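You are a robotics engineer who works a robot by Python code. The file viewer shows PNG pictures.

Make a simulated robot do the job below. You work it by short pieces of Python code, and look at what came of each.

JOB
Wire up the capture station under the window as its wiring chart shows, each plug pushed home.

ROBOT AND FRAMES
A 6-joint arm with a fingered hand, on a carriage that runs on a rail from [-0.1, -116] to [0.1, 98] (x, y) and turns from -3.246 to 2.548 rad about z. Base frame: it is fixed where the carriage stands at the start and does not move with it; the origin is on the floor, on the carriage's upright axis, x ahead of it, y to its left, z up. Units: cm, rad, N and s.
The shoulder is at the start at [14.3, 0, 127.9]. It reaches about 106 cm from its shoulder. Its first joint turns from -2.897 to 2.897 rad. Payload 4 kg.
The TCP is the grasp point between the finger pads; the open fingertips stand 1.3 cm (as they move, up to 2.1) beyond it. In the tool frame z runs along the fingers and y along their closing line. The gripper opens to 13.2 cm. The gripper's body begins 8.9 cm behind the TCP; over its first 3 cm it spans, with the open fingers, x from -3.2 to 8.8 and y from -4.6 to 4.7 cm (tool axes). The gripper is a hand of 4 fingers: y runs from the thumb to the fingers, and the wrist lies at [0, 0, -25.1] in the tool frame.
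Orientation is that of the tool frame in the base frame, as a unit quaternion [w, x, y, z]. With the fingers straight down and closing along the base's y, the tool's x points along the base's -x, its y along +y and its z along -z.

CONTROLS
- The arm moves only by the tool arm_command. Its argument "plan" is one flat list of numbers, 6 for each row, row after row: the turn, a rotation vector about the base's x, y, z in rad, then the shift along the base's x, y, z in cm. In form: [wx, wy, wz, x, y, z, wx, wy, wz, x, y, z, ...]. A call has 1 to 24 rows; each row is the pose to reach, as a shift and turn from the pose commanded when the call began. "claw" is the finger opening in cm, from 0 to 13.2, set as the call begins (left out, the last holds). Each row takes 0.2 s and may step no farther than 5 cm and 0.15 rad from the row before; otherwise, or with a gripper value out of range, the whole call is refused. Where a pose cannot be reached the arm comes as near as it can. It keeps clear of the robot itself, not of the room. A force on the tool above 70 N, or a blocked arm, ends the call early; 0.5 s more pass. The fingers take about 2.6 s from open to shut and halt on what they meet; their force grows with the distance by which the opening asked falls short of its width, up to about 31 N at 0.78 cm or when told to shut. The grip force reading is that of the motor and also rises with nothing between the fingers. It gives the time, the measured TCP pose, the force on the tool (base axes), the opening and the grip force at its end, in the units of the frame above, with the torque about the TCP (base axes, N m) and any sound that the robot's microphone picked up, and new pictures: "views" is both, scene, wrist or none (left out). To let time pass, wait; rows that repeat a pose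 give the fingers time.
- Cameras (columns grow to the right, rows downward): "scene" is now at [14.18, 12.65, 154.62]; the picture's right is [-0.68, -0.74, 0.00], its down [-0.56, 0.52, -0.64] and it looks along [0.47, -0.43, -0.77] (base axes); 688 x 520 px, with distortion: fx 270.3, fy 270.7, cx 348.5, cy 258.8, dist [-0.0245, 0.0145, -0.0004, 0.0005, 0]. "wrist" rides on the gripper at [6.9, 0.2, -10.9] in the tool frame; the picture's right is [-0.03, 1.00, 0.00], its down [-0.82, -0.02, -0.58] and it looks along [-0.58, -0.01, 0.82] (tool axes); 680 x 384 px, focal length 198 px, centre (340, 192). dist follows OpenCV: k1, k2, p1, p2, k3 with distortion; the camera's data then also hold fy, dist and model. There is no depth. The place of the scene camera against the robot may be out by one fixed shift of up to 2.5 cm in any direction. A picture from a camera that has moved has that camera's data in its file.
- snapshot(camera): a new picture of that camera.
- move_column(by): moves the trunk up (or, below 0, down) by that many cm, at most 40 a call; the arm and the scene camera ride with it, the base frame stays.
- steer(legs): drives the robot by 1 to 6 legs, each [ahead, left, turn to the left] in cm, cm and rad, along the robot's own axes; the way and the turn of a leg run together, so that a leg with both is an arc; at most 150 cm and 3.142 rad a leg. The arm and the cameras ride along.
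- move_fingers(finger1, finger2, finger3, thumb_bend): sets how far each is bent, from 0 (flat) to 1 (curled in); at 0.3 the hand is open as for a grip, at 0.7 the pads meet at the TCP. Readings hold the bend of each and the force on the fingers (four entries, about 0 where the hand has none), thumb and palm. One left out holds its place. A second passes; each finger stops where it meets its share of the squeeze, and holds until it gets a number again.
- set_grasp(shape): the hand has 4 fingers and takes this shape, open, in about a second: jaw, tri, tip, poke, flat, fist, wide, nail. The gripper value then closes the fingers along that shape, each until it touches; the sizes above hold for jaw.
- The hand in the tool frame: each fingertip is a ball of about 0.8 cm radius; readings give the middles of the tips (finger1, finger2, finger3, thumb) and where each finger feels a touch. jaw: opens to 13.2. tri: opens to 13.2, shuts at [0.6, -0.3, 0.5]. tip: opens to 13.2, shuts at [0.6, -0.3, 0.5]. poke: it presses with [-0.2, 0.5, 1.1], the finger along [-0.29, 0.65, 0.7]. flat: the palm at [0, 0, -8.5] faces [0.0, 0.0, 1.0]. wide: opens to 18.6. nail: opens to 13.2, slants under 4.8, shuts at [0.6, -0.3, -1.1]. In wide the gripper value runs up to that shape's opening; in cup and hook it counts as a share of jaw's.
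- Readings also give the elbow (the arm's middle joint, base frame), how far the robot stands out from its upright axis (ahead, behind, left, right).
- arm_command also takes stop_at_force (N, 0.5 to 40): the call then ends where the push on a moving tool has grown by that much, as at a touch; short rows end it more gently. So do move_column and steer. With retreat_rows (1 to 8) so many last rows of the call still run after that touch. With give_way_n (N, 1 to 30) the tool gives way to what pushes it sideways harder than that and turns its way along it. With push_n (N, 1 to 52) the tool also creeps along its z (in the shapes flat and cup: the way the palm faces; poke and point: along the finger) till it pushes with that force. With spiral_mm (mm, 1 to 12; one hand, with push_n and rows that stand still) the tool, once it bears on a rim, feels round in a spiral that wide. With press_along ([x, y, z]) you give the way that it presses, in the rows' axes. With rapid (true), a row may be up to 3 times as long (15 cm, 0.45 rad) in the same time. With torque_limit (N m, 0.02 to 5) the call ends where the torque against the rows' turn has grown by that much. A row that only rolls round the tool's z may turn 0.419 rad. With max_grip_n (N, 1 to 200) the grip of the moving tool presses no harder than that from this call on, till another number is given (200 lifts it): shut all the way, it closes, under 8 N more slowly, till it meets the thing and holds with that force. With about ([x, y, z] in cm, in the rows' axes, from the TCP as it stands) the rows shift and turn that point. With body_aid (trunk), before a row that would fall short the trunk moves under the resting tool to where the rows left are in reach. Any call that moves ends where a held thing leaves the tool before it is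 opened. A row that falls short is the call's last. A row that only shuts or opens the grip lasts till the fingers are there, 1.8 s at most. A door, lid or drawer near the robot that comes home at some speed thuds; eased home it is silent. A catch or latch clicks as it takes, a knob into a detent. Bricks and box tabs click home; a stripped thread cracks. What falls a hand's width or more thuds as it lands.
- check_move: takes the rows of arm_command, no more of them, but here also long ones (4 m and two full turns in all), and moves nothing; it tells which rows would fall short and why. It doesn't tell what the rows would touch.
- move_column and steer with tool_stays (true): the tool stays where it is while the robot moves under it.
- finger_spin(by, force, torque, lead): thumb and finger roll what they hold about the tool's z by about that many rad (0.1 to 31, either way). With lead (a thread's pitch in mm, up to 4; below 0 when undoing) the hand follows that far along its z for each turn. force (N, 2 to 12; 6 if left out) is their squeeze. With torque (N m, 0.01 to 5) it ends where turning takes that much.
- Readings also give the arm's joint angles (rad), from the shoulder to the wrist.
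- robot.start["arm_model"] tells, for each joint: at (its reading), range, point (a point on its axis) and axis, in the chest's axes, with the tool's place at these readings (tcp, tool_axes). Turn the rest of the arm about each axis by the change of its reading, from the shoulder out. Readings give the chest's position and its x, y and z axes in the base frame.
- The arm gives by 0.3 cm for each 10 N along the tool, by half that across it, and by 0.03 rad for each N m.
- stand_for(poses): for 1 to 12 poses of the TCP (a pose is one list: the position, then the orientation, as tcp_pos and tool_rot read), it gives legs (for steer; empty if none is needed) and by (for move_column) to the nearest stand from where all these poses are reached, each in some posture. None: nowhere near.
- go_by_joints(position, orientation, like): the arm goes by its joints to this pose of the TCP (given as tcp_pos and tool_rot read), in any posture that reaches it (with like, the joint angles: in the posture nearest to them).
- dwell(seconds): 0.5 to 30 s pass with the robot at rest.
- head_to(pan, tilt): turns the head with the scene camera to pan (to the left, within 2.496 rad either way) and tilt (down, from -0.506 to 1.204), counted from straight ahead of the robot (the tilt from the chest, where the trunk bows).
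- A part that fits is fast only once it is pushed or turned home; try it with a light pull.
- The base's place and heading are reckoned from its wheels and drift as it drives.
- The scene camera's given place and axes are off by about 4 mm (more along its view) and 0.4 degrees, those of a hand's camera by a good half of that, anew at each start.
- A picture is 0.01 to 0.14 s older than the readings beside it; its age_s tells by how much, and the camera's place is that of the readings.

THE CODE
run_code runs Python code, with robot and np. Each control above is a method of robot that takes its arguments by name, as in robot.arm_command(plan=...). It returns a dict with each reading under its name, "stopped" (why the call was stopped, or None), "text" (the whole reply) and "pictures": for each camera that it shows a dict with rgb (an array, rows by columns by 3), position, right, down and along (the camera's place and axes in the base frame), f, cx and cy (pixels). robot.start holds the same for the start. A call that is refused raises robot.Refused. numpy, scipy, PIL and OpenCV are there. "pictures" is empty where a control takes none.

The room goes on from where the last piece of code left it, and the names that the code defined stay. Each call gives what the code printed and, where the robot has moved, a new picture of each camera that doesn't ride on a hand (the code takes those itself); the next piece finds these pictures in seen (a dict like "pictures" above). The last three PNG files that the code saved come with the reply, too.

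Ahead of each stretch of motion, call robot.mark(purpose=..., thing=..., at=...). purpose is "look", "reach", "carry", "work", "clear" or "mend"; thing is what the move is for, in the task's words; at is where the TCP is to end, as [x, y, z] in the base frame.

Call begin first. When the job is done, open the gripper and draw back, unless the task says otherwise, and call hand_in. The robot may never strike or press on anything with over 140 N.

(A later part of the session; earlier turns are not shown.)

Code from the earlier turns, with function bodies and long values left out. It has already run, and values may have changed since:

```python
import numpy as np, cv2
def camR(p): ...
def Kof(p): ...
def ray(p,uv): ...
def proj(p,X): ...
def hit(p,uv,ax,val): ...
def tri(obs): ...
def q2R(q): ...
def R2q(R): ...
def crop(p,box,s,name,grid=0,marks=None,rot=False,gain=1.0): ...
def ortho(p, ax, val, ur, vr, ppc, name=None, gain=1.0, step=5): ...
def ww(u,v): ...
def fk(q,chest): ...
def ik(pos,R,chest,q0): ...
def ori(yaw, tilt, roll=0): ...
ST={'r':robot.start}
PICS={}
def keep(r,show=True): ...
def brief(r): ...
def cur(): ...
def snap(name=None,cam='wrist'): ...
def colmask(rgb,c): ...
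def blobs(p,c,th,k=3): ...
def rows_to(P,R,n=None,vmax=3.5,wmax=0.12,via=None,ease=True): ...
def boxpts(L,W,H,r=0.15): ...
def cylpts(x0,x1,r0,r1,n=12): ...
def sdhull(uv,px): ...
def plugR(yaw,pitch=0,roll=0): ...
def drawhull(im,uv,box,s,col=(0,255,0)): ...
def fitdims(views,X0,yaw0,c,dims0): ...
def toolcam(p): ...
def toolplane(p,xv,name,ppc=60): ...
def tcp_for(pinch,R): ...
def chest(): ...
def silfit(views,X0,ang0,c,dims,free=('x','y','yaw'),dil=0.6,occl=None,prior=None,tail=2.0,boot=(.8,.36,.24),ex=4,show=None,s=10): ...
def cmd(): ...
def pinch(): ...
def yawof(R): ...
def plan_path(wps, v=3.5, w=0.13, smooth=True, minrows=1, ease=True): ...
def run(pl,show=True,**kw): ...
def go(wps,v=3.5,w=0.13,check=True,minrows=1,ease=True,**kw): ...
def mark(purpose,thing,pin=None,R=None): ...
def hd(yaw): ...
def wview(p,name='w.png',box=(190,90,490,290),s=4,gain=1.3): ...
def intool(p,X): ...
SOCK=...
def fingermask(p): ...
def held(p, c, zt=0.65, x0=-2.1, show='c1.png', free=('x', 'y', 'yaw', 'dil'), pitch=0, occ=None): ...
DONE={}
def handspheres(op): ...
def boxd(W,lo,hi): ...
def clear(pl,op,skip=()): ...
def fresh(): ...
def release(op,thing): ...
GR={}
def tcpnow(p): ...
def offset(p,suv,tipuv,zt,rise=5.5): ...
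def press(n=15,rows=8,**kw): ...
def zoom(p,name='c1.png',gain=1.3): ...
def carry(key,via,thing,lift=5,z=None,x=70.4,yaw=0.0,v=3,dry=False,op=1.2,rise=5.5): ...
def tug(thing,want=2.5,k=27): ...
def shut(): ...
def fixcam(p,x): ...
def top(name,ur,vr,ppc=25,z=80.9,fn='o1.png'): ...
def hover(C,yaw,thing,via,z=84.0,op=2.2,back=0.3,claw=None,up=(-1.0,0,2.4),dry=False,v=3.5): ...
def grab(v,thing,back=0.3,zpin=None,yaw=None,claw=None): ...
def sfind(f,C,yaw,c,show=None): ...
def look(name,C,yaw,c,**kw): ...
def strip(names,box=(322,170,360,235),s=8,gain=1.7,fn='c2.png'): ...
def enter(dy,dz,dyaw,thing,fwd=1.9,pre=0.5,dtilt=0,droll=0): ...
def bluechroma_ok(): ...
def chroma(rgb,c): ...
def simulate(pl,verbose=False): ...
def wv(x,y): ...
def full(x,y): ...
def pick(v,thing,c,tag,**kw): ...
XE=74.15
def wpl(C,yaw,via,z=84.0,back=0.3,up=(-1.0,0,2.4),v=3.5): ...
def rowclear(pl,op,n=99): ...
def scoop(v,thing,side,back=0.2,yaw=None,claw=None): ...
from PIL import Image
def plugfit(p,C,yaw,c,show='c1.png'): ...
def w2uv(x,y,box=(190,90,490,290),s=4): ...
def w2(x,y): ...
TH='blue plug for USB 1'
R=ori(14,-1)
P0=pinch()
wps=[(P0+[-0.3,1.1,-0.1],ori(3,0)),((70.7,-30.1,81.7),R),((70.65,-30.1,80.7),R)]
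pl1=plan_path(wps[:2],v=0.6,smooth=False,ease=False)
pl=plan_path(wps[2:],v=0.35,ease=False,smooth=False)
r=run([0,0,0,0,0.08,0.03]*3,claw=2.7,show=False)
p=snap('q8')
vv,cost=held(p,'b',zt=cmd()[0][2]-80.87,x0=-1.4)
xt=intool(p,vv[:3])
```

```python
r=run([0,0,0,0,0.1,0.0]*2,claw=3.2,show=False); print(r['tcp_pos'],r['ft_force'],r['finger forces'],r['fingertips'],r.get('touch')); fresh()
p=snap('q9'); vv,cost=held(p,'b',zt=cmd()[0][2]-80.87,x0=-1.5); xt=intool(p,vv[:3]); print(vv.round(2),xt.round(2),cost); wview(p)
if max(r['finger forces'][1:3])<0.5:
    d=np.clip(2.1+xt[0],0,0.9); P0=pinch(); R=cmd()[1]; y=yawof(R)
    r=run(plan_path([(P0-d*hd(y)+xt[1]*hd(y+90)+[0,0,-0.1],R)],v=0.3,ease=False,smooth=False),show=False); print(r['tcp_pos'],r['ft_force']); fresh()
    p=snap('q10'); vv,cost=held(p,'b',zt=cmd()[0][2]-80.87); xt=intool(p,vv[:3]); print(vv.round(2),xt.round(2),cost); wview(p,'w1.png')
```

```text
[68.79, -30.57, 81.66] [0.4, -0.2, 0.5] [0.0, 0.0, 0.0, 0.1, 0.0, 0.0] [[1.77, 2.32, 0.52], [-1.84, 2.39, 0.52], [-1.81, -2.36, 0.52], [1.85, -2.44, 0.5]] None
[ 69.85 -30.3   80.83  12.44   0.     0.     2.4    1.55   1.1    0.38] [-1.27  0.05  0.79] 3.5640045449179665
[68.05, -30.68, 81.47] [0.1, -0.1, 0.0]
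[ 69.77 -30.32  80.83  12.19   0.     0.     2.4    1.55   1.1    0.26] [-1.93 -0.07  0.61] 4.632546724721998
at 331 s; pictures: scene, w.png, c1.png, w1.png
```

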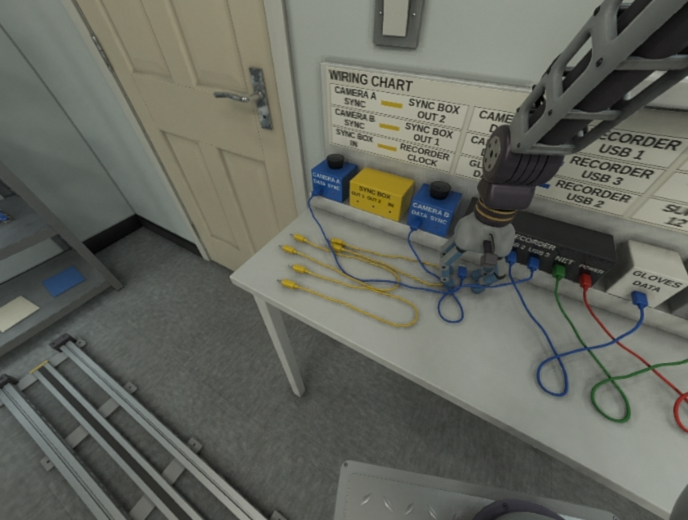

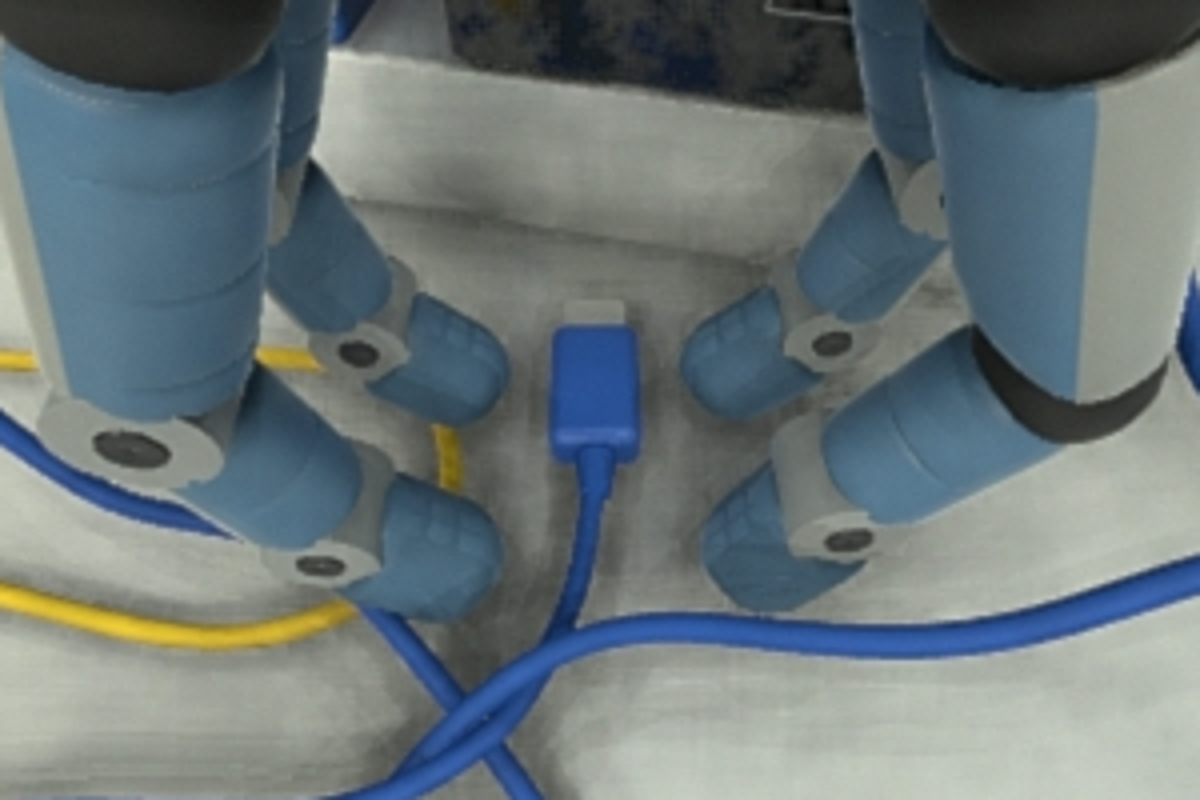

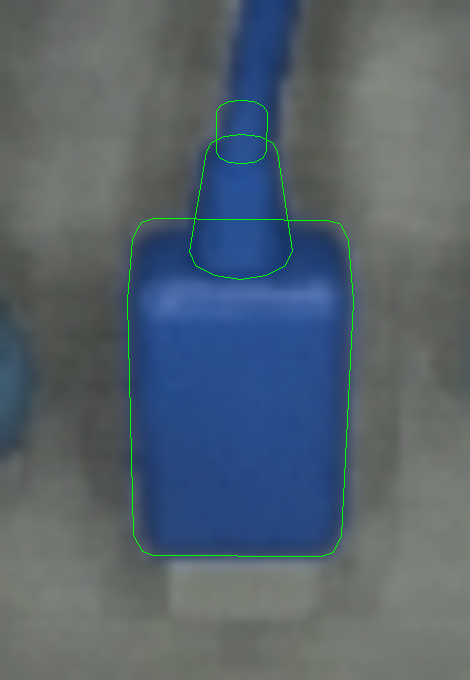

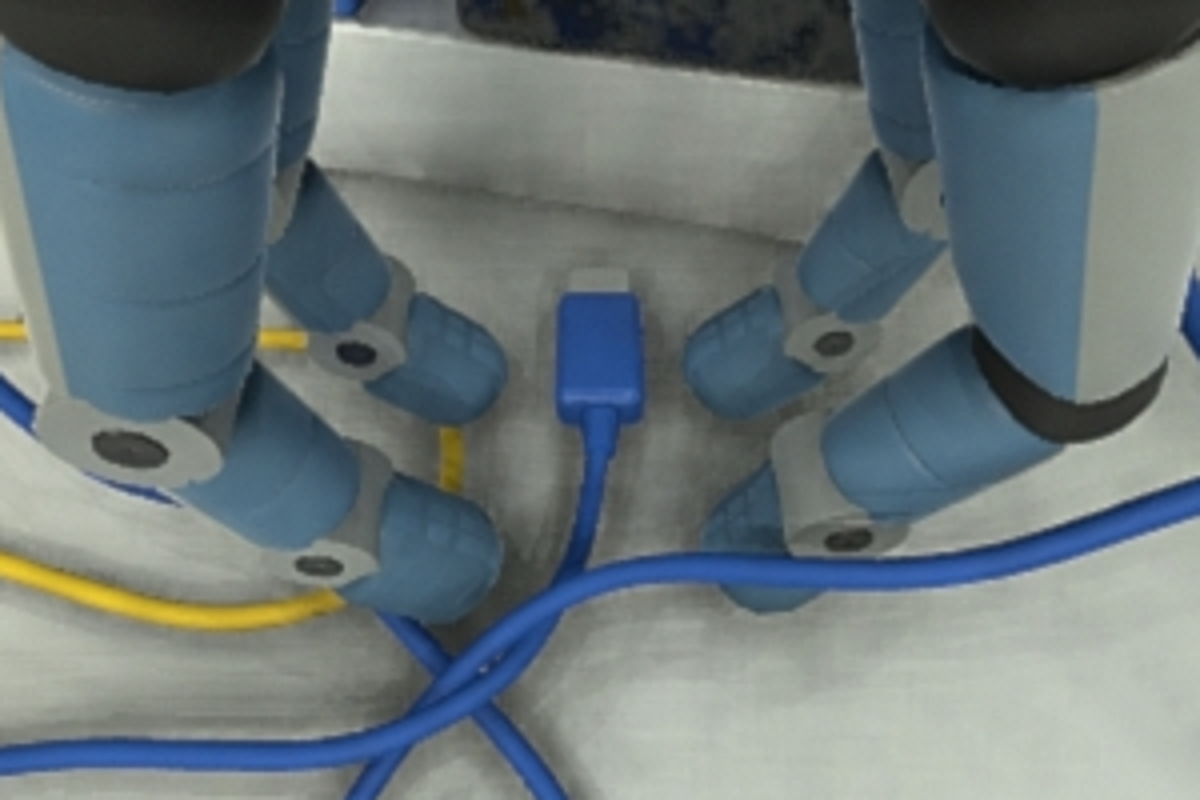

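```python
r=run([0,0,0,-0.06,-0.05,0.0]*4,claw=0,show=False)
r=shut() if min(r['finger forces'][1:3])<20 else r
fresh(); GR['z']=cmd()[0][2]; print(r['finger forces'],r.get('touch'),GR)
p=snap('q11'); vv,cost=held(p,'b',zt=GR['z']-80.87); print('held',vv.round(2),intool(p,vv[:3]).round(2),'rel yaw',round(vv[3]-yawof(p['R']),1),cost); zoom(p,'c2.png'); wview(p)
P0=pinch(); rel=vv[3]-yawof(p['R'])
wps=[(P0+[-0.1,0,2.2],ori(10,0)),((69.9,-31.2,85.8),ori(3,0)),((70.4,-32.3,86.45),ori(0.3-rel,0))]
pl=plan_path(wps,v=2.0); print(len(pl)//6,clear(pl,1.2),simulate(pl))
```

```text
[0.1, 27.6, 28.2, 0.0, 0.0, 0.0] [None, [-1.88, 0.8, 0.36], [-1.8, -0.87, 0.42], None] {'z': np.float64(81.47386544802637)}
held [ 69.83 -30.27  80.85  18.08   0.     0.     2.4    1.55   1.1    0.58] [-2.15  0.04  0.6 ] rel yaw 3.8 2.3684483134623924
5 {'usb2': 0.11} step 0.08 margin 0.38 minj6 0.63 q [-0.02  0.25  0.    2.15 -0.    0.74 -1.12]
at 333 s; pictures: scene, c1.png, c2.png, w.png
```

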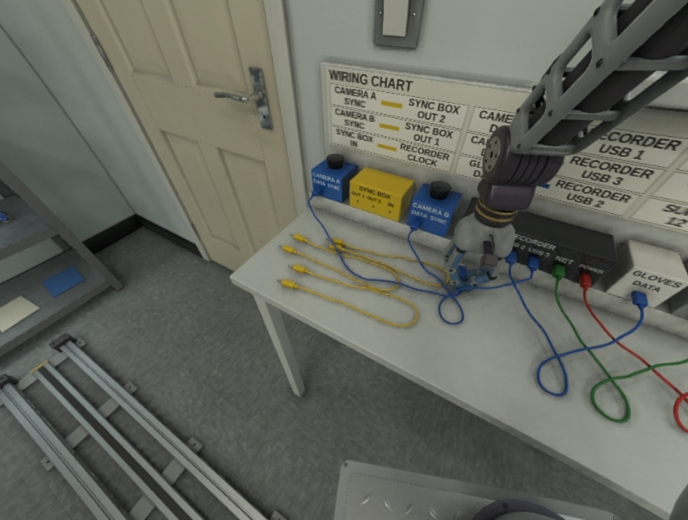

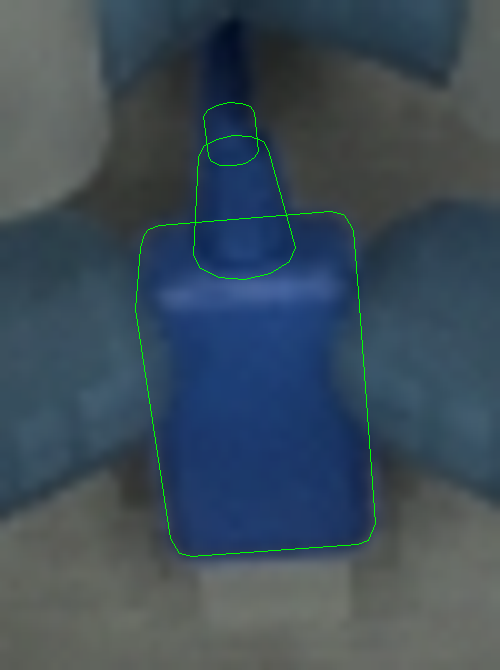

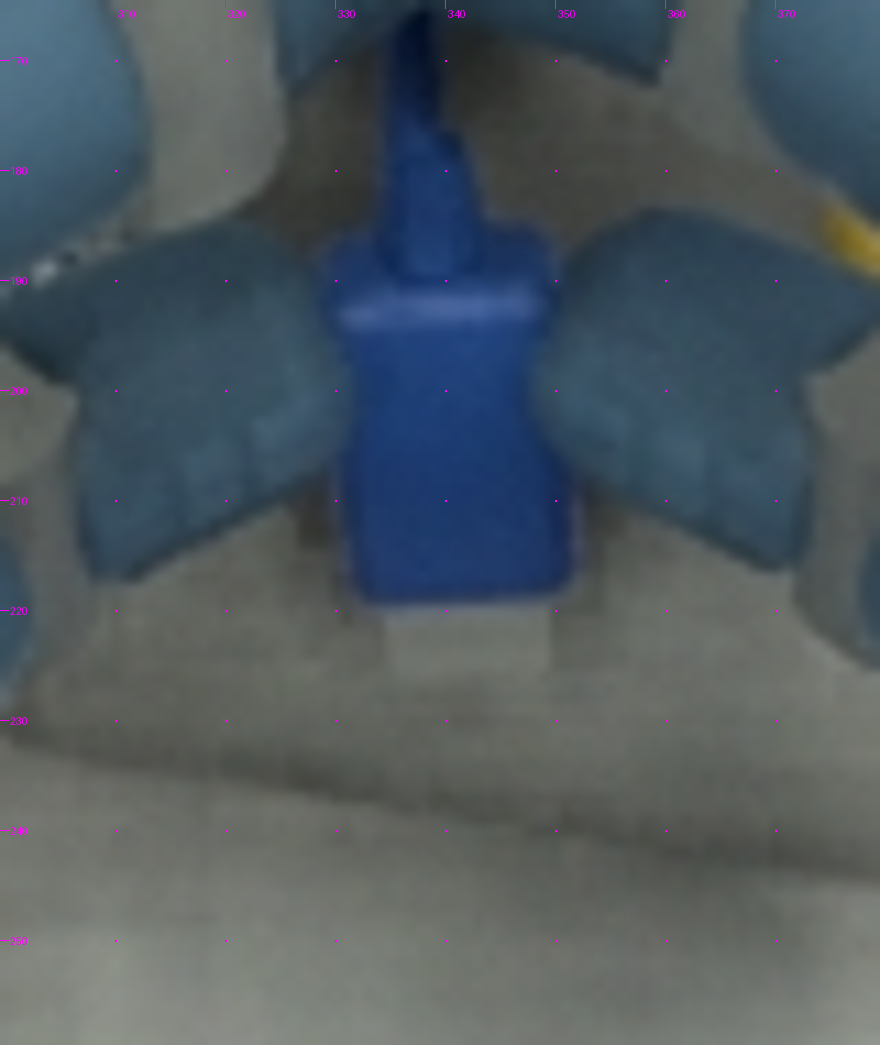

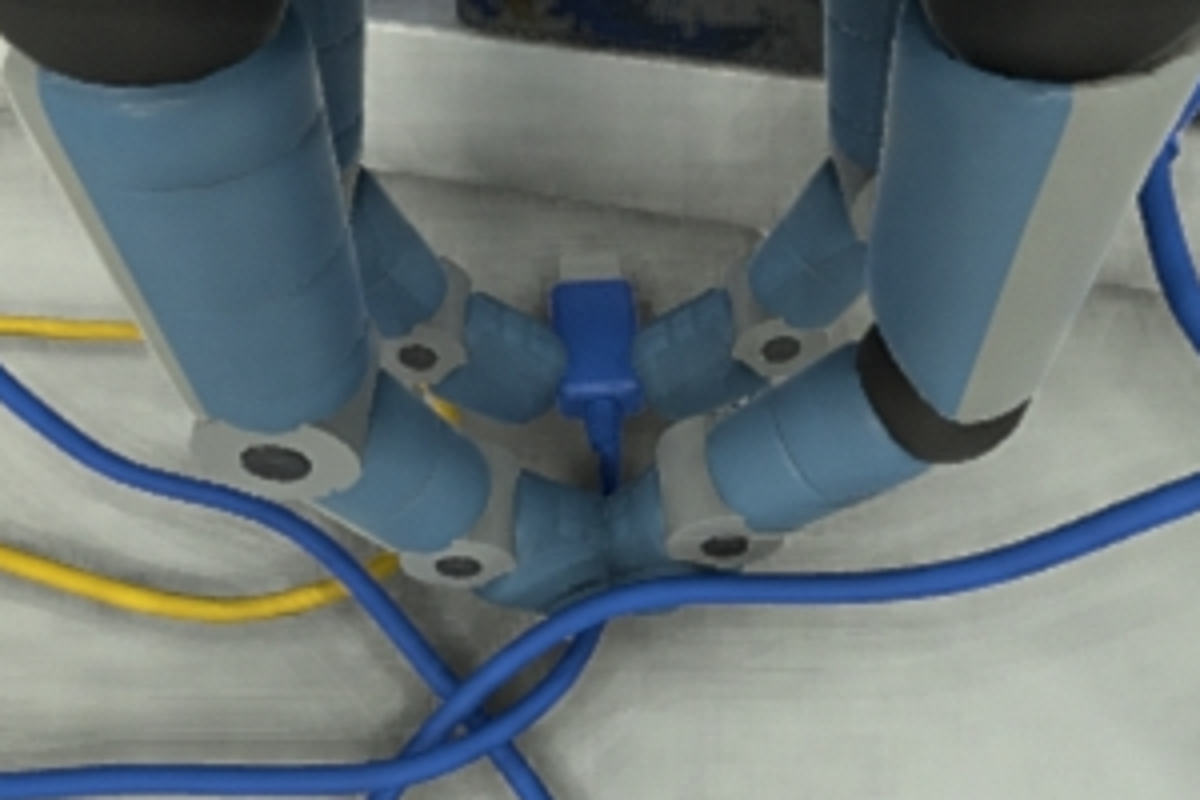

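```python
wps=[(P0+[-0.1,0.1,2.4],ori(9,0)),((69.6,-30.8,85.9),ori(1,0)),((70.2,-32.3,86.45),ori(-2.5,0))]
pl=plan_path(wps,v=2.0); cl=clear(pl,1.2); print(len(pl)//6,cl,simulate(pl)); assert min(cl.values(),default=1)>0
mark('carry',TH,(72.8,-32.3,86.35),ori(-2.5,0))
r=go(wps,v=2.0); fresh(); print(pinch())
p=snap('q12'); vv,cost=held(p,'b',zt=0.6,show='c2.png'); print('held',vv.round(2),intool(p,vv[:3]).round(2),'rel yaw',round(vv[3]-yawof(p['R']),1),cost); zoom(p,'c1.png',gain=1.8); wview(p,box=(140,60,540,384),s=2)
```

```text
5 {'usb2': 0.13} step 0.08 margin 0.38 minj6 0.63 q [-0.02  0.24  0.    2.16 -0.    0.74 -1.13]
t 334.7 stop None tcp [68.47, -32.12, 87.01] F [-1.2, -0.9, 0.0] T [0.01, -0.02, 0.02] w 0.09 gf 30.9 q [-0.028, 0.244, 0.0, 2.164, 0.0, 0.726, -1.136]
    {'touch': [None, [-1.84, 0.77, 0.38], [-1.8, -0.84, 0.45], None], "joints allow a turn about the tool's z of": [4.014, -1.745]}
[ 70.25444579 -32.13888147  86.37644946]
held [ 70.61 -32.14  86.33   1.02   0.     0.     2.4    1.55   1.1    0.36] [-2.23 -0.02  0.6 ] rel yaw 3.1 3.1806295833189258
at 335 s; pictures: scene, c2.png, c1.png, w.png
```

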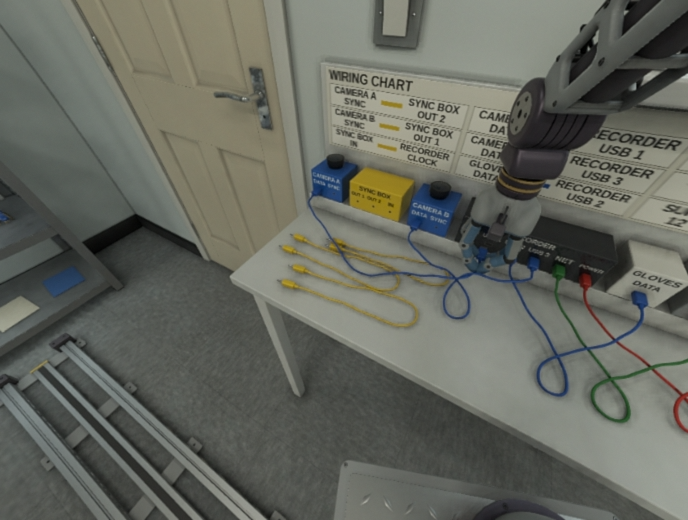

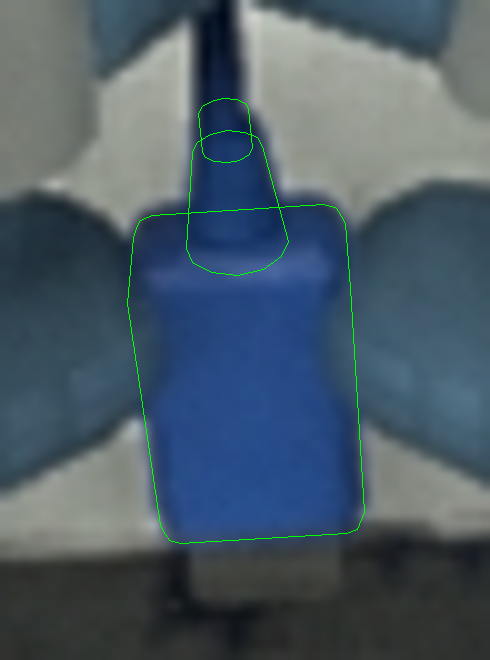

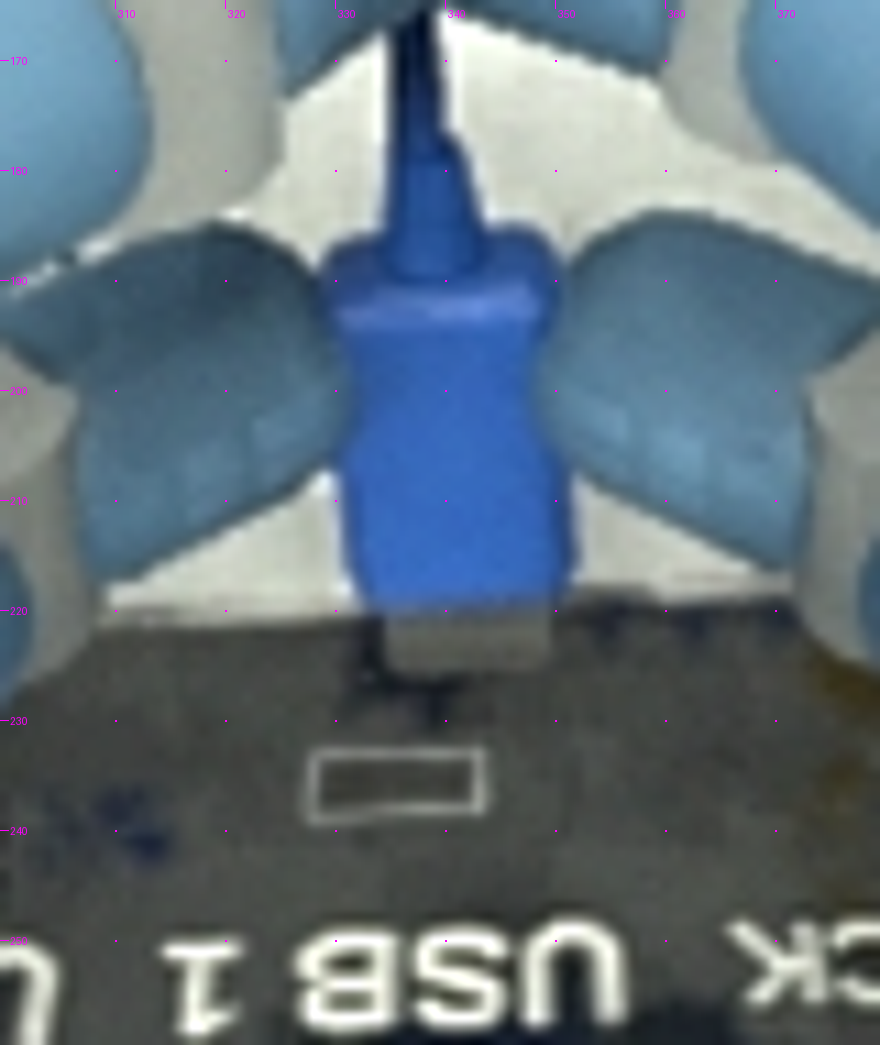

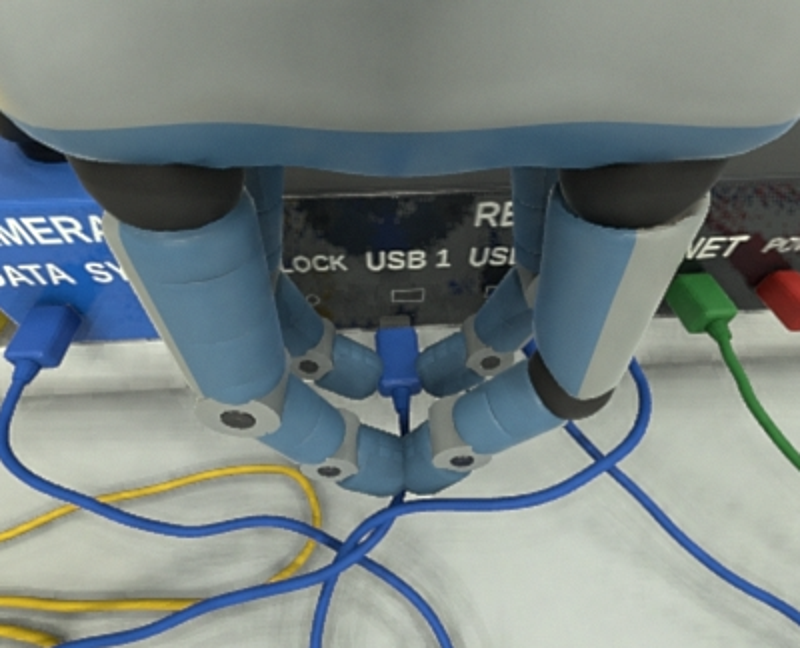

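```python
def cr(p,box,s,g=1.8,flip=False):
    im=p['rgb'][box[1]:box[3],box[0]:box[2]]
    if flip: im=im[::-1,::-1]
    return Image.fromarray(np.clip(im*g,0,255).astype(np.uint8)).resize(((box[2]-box[0])*s,(box[3]-box[1])*s),Image.BICUBIC)
cr(PICS['q12'],(230,170,350,270),9,flip=True).save('w.png')
ims=[cr(PICS[k],(490,235,570,295),7,1.6) for k in ['s32','s33']]+[cr(snap('s34','scene'),(490,235,570,295),7,1.6)]
W=Image.new('RGB',(560*3,420)); [W.paste(im,(560*i,0)) for i,im in enumerate(ims)]; W.save('c1.png')
cr(PICS['q7'],(130,170,260,290),8,flip=True).save('c2.png')
```

```text
at 335 s; pictures: w.png, c1.png, c2.png
```

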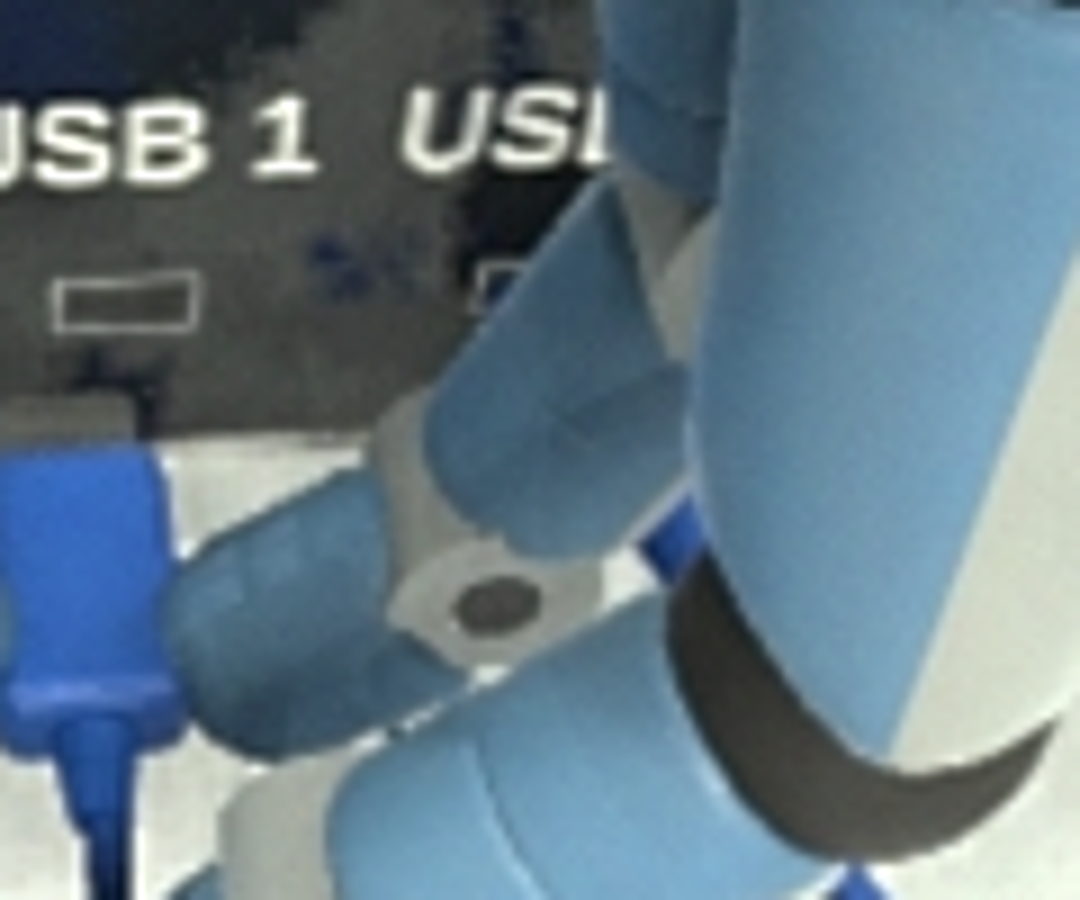

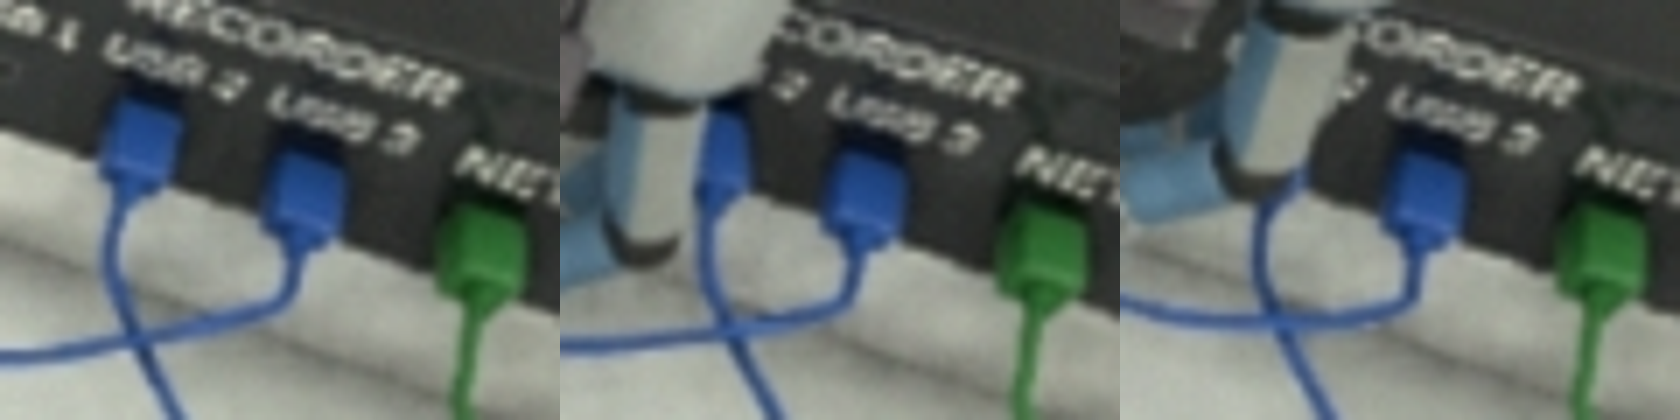

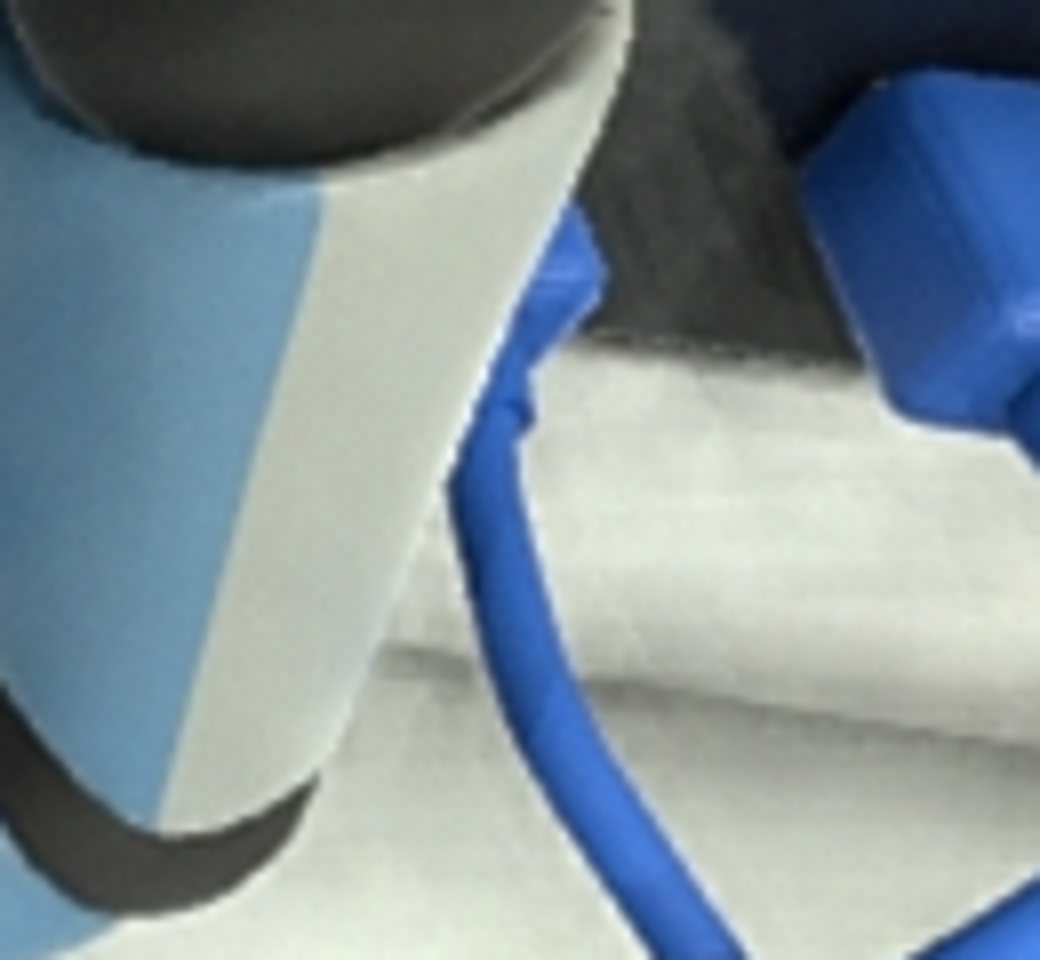

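```python
DONE['usb2']=0.5
dy,dzv,dzk=offset(p,(335.5,235.5),(342.1,225.3),0.55,rise=5.5)
print('clock',hit(p,w2(313,299),0,XE))
r=enter(dy,0.04,-0.4,'blue plug into USB 1',fwd=1.6,pre=0.6)
p=snap('q13'); zoom(p,'c1.png',gain=1.8); print(tcpnow(p))
```

```text
socket [ 74.15 -32.79  86.25] tip [ 72.9  -32.16  86.33] dy -0.63 dz vis -0.08 dz kin 0.01
clock [ 74.15       -28.76506665  86.3759094 ]
enter: tcp [69.89, -32.68, 87.08] F [-4.9, 0.8, 0.7] stop False None
[ 69.87828116 -32.72549226  87.02351107]
at 337 s; pictures: scene, c1.png
```

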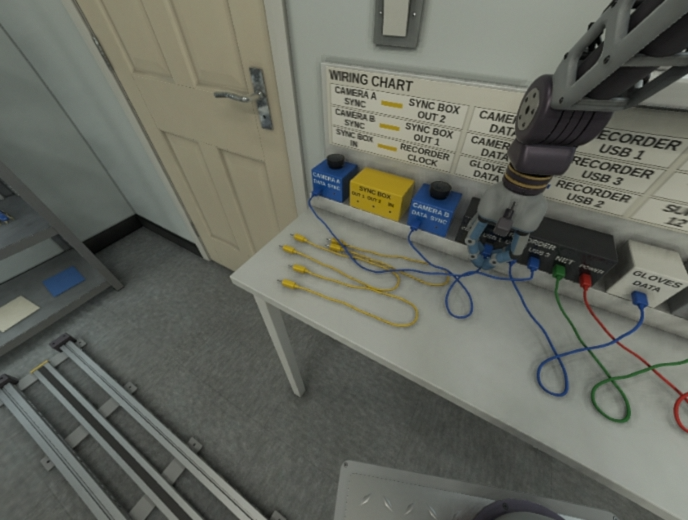

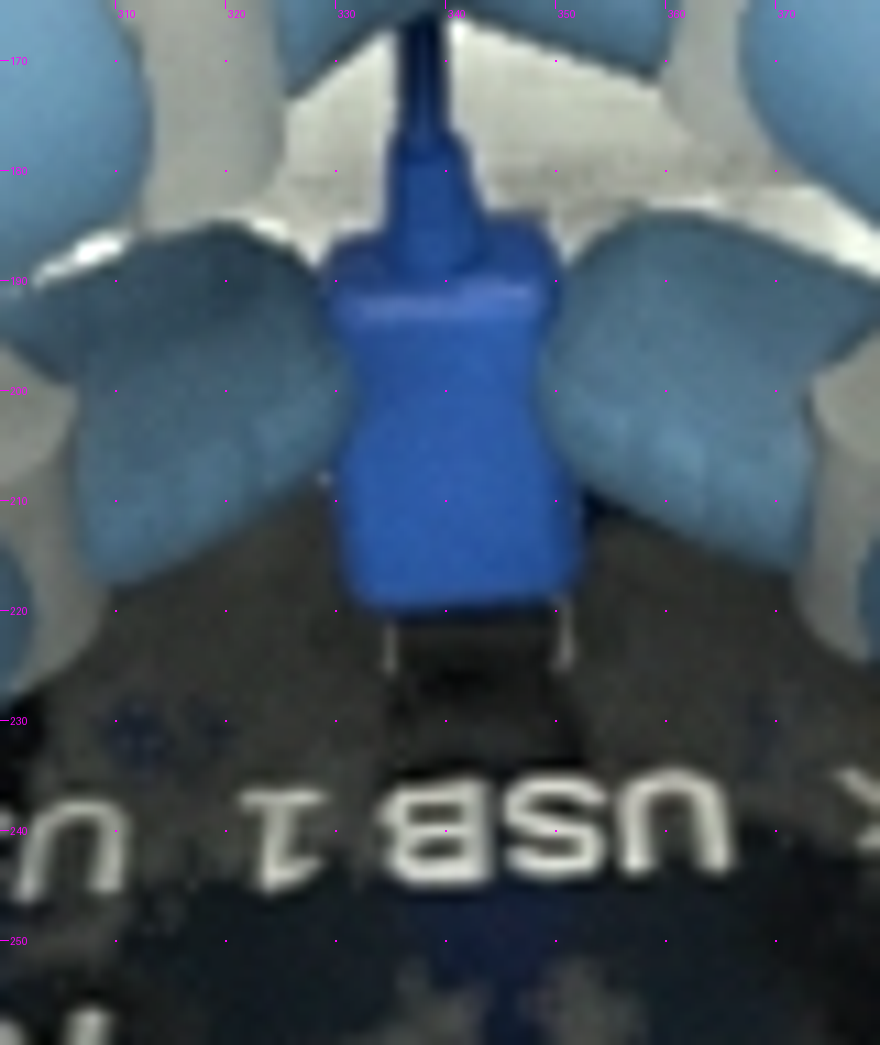

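```python
r=enter(0.03,-0.13,0,'blue plug into USB 1',fwd=0.3,pre=-0.12)
p=snap('q14'); zoom(p,'c1.png',gain=1.8); print(tcpnow(p))
```

```text
enter: tcp [70.19, -32.78, 86.86] F [-6.6, 1.5, -0.8] stop False None
[ 70.19765099 -32.75922097  86.81692265]
at 338 s; pictures: scene, c1.png
```

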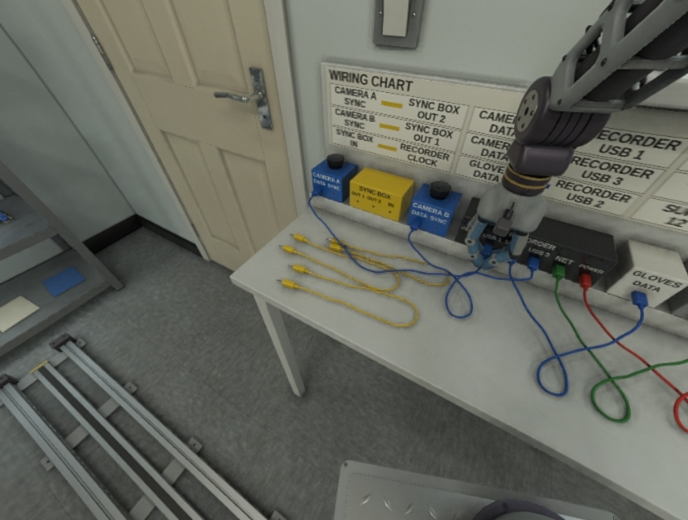

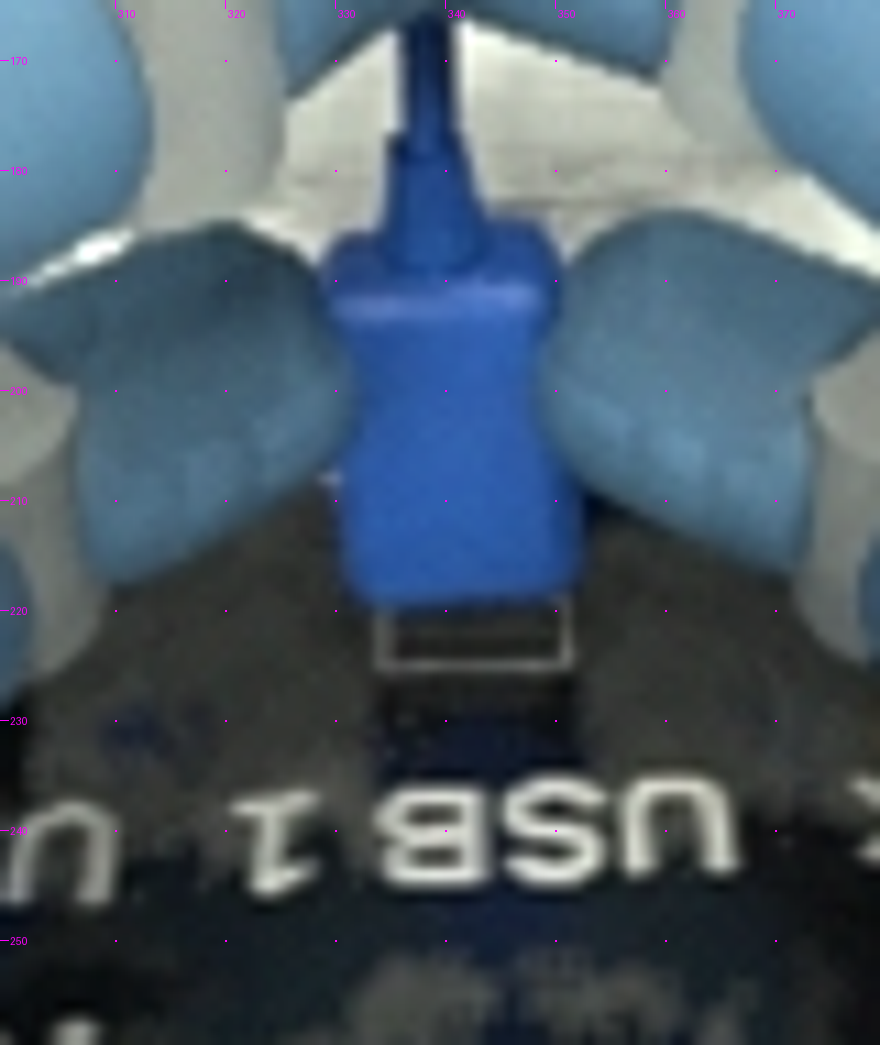

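```python
r=press(n=17,rows=10); print(r.get('touch'))
p=snap('q15'); zoom(p,'c1.png',gain=1.8)
if r.get('heard') and 'snap' in str(r.get('heard')):
    tug('blue plug in USB 1'); DONE['usb1']=1
p=snap('q16'); cr(p,(200,150,380,280),7,flip=True).save('w.png'); cr(snap('s35','scene'),(460,215,580,305),9,1.6).save('c2.png')
```

```text
press: tcp [70.87, -32.69, 86.82] F [-14.1, 0.8, 1.9] stop None heard snap [0.0, 28.9, 28.2, 0.0, 0.1, 0.0]
[None, [-1.97, 0.83, 0.48], [-1.86, -0.9, 0.43], None]
pull: tcp [70.79, -32.78, 86.81] F -2.36 [3.28, -0.17, -1.31] heard None
at 342 s; pictures: scene, c1.png, w.png, c2.png
```

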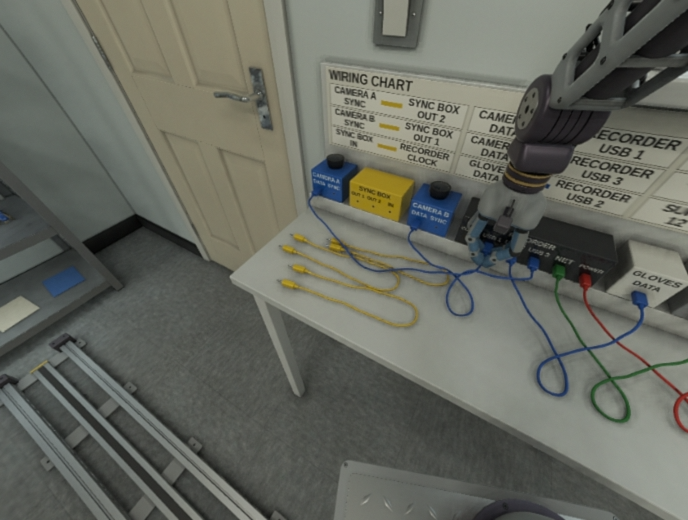

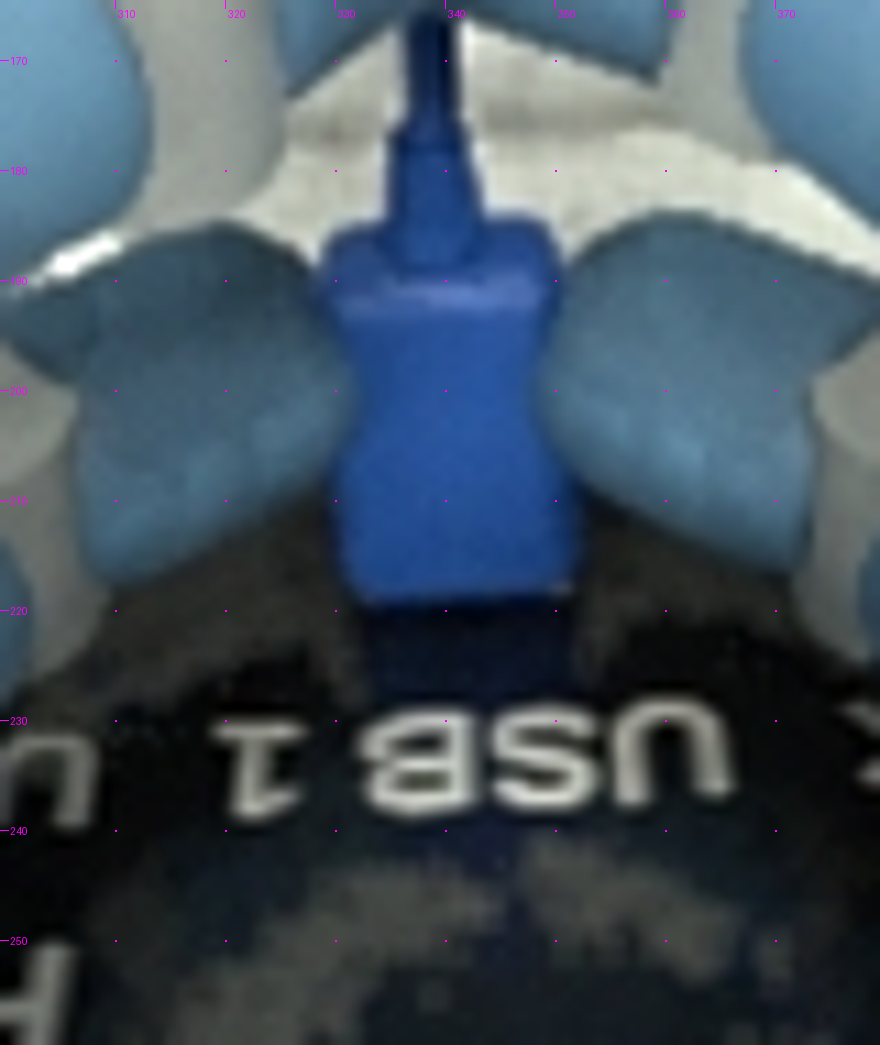

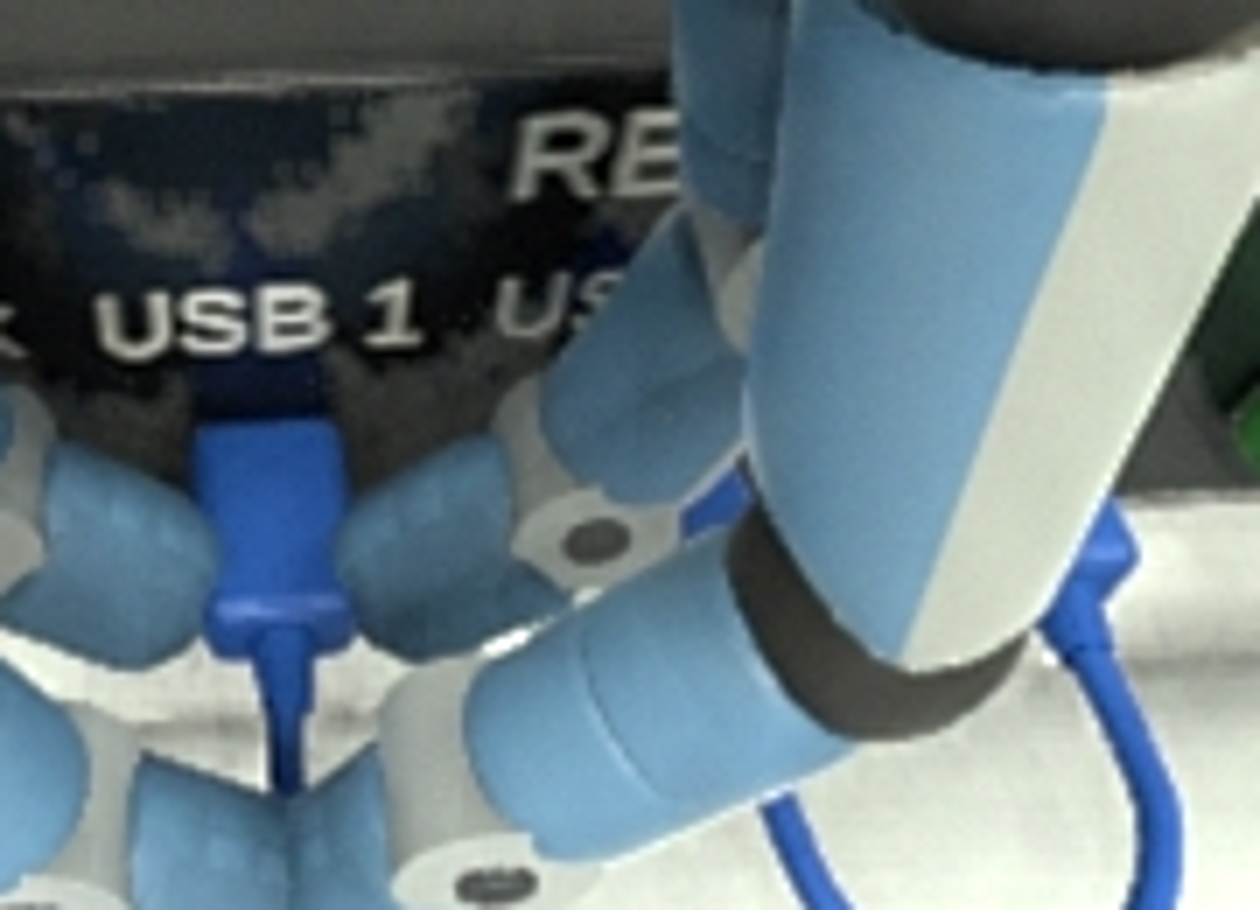

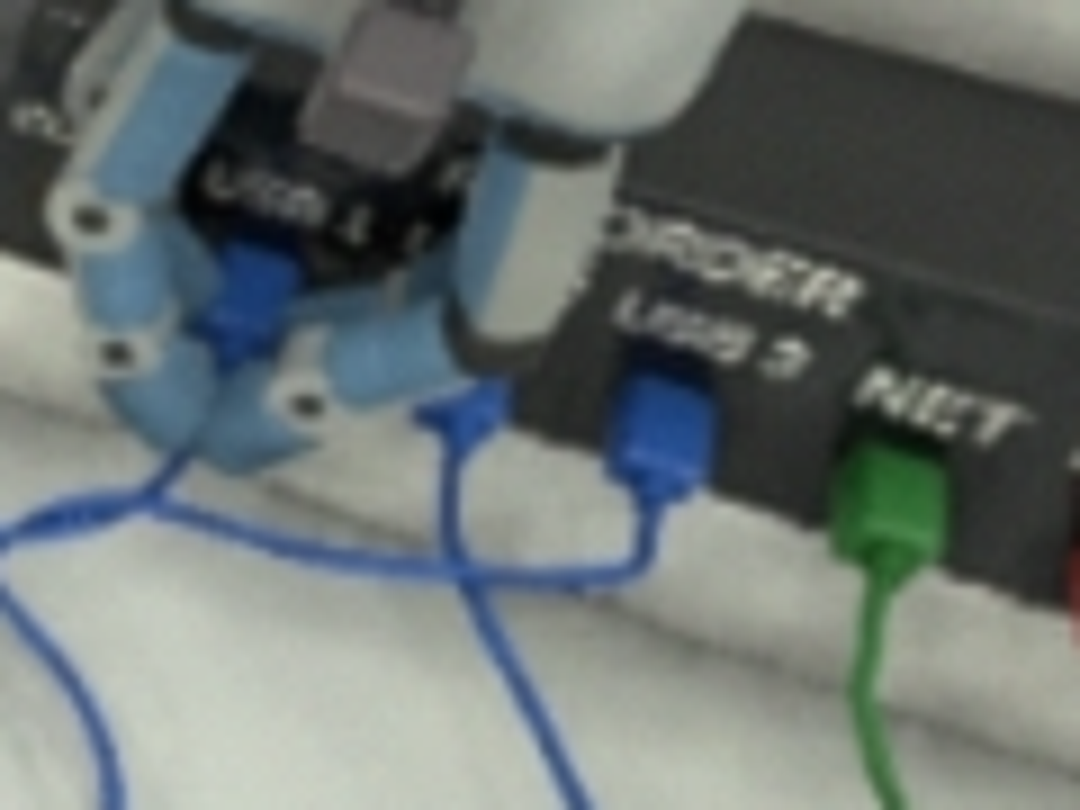

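```python
r=release(2.05,'blue plug in USB 1'); fresh(); print(ST['r']['finger forces'],ST['r']['fingertips'])
SOCK.update(usb1=-32.75,usb2=-36.75,usb3=-40.75,clock=-28.75,rnet=-45.1)
P0=pinch(); R=ori(0,0)
wps=[(P0+[-0.25,0.0,1.3],ori(-2.5,0)),(P0+[-0.9,-0.3,2.6],ori(-2,0)),((71.4,-36.8,89.3),R)]
pl=plan_path(wps,v=1.6); cl=clear(pl,2.05); print(len(pl)//6,cl,simulate(pl))
if min(cl.values())>0 and max(ST['r']['finger forces'])<0.6:
    mark('mend','blue plug in USB 2, reseat it',(72.4,-36.9,86.3),R)
    r=go(wps,v=1.6); fresh(); p=snap('q17'); cr(p,(250,130,430,260),7,flip=True).save('w.png'); cr(snap('s36','scene'),(460,215,580,305),9,1.6).save('c2.png')
```

```text
released 1.96 [0.0, 0.2, -0.9] None
[0.0, 0.0, 0.0, 0.0, 0.1, 0.1] [[1.79, 1.89, 0.53], [-1.81, 1.82, 0.49], [-1.8, -1.94, 0.47], [1.88, -1.82, 0.51]]
5 {'dev': 0.62, 'sill': 0.48, 'usb2': 0.09, 'usb1': 0.16} step 0.05 margin 0.43 minj6 0.77 q [ 0.09  0.19  0.    2.14  0.    0.81 -1.29]
t 344.8 stop None tcp [69.43, -36.97, 90.01] F [0.8, -0.4, 0.4] T [0.03, 0.01, 0.02] w 1.96 gf 0.1 q [0.093, 0.185, 0.0, 2.147, 0.0, 0.808, -1.292]
    {"joints allow a turn about the tool's z of": [4.189, -1.571]}
at 345 s; pictures: scene, w.png, c2.png
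```

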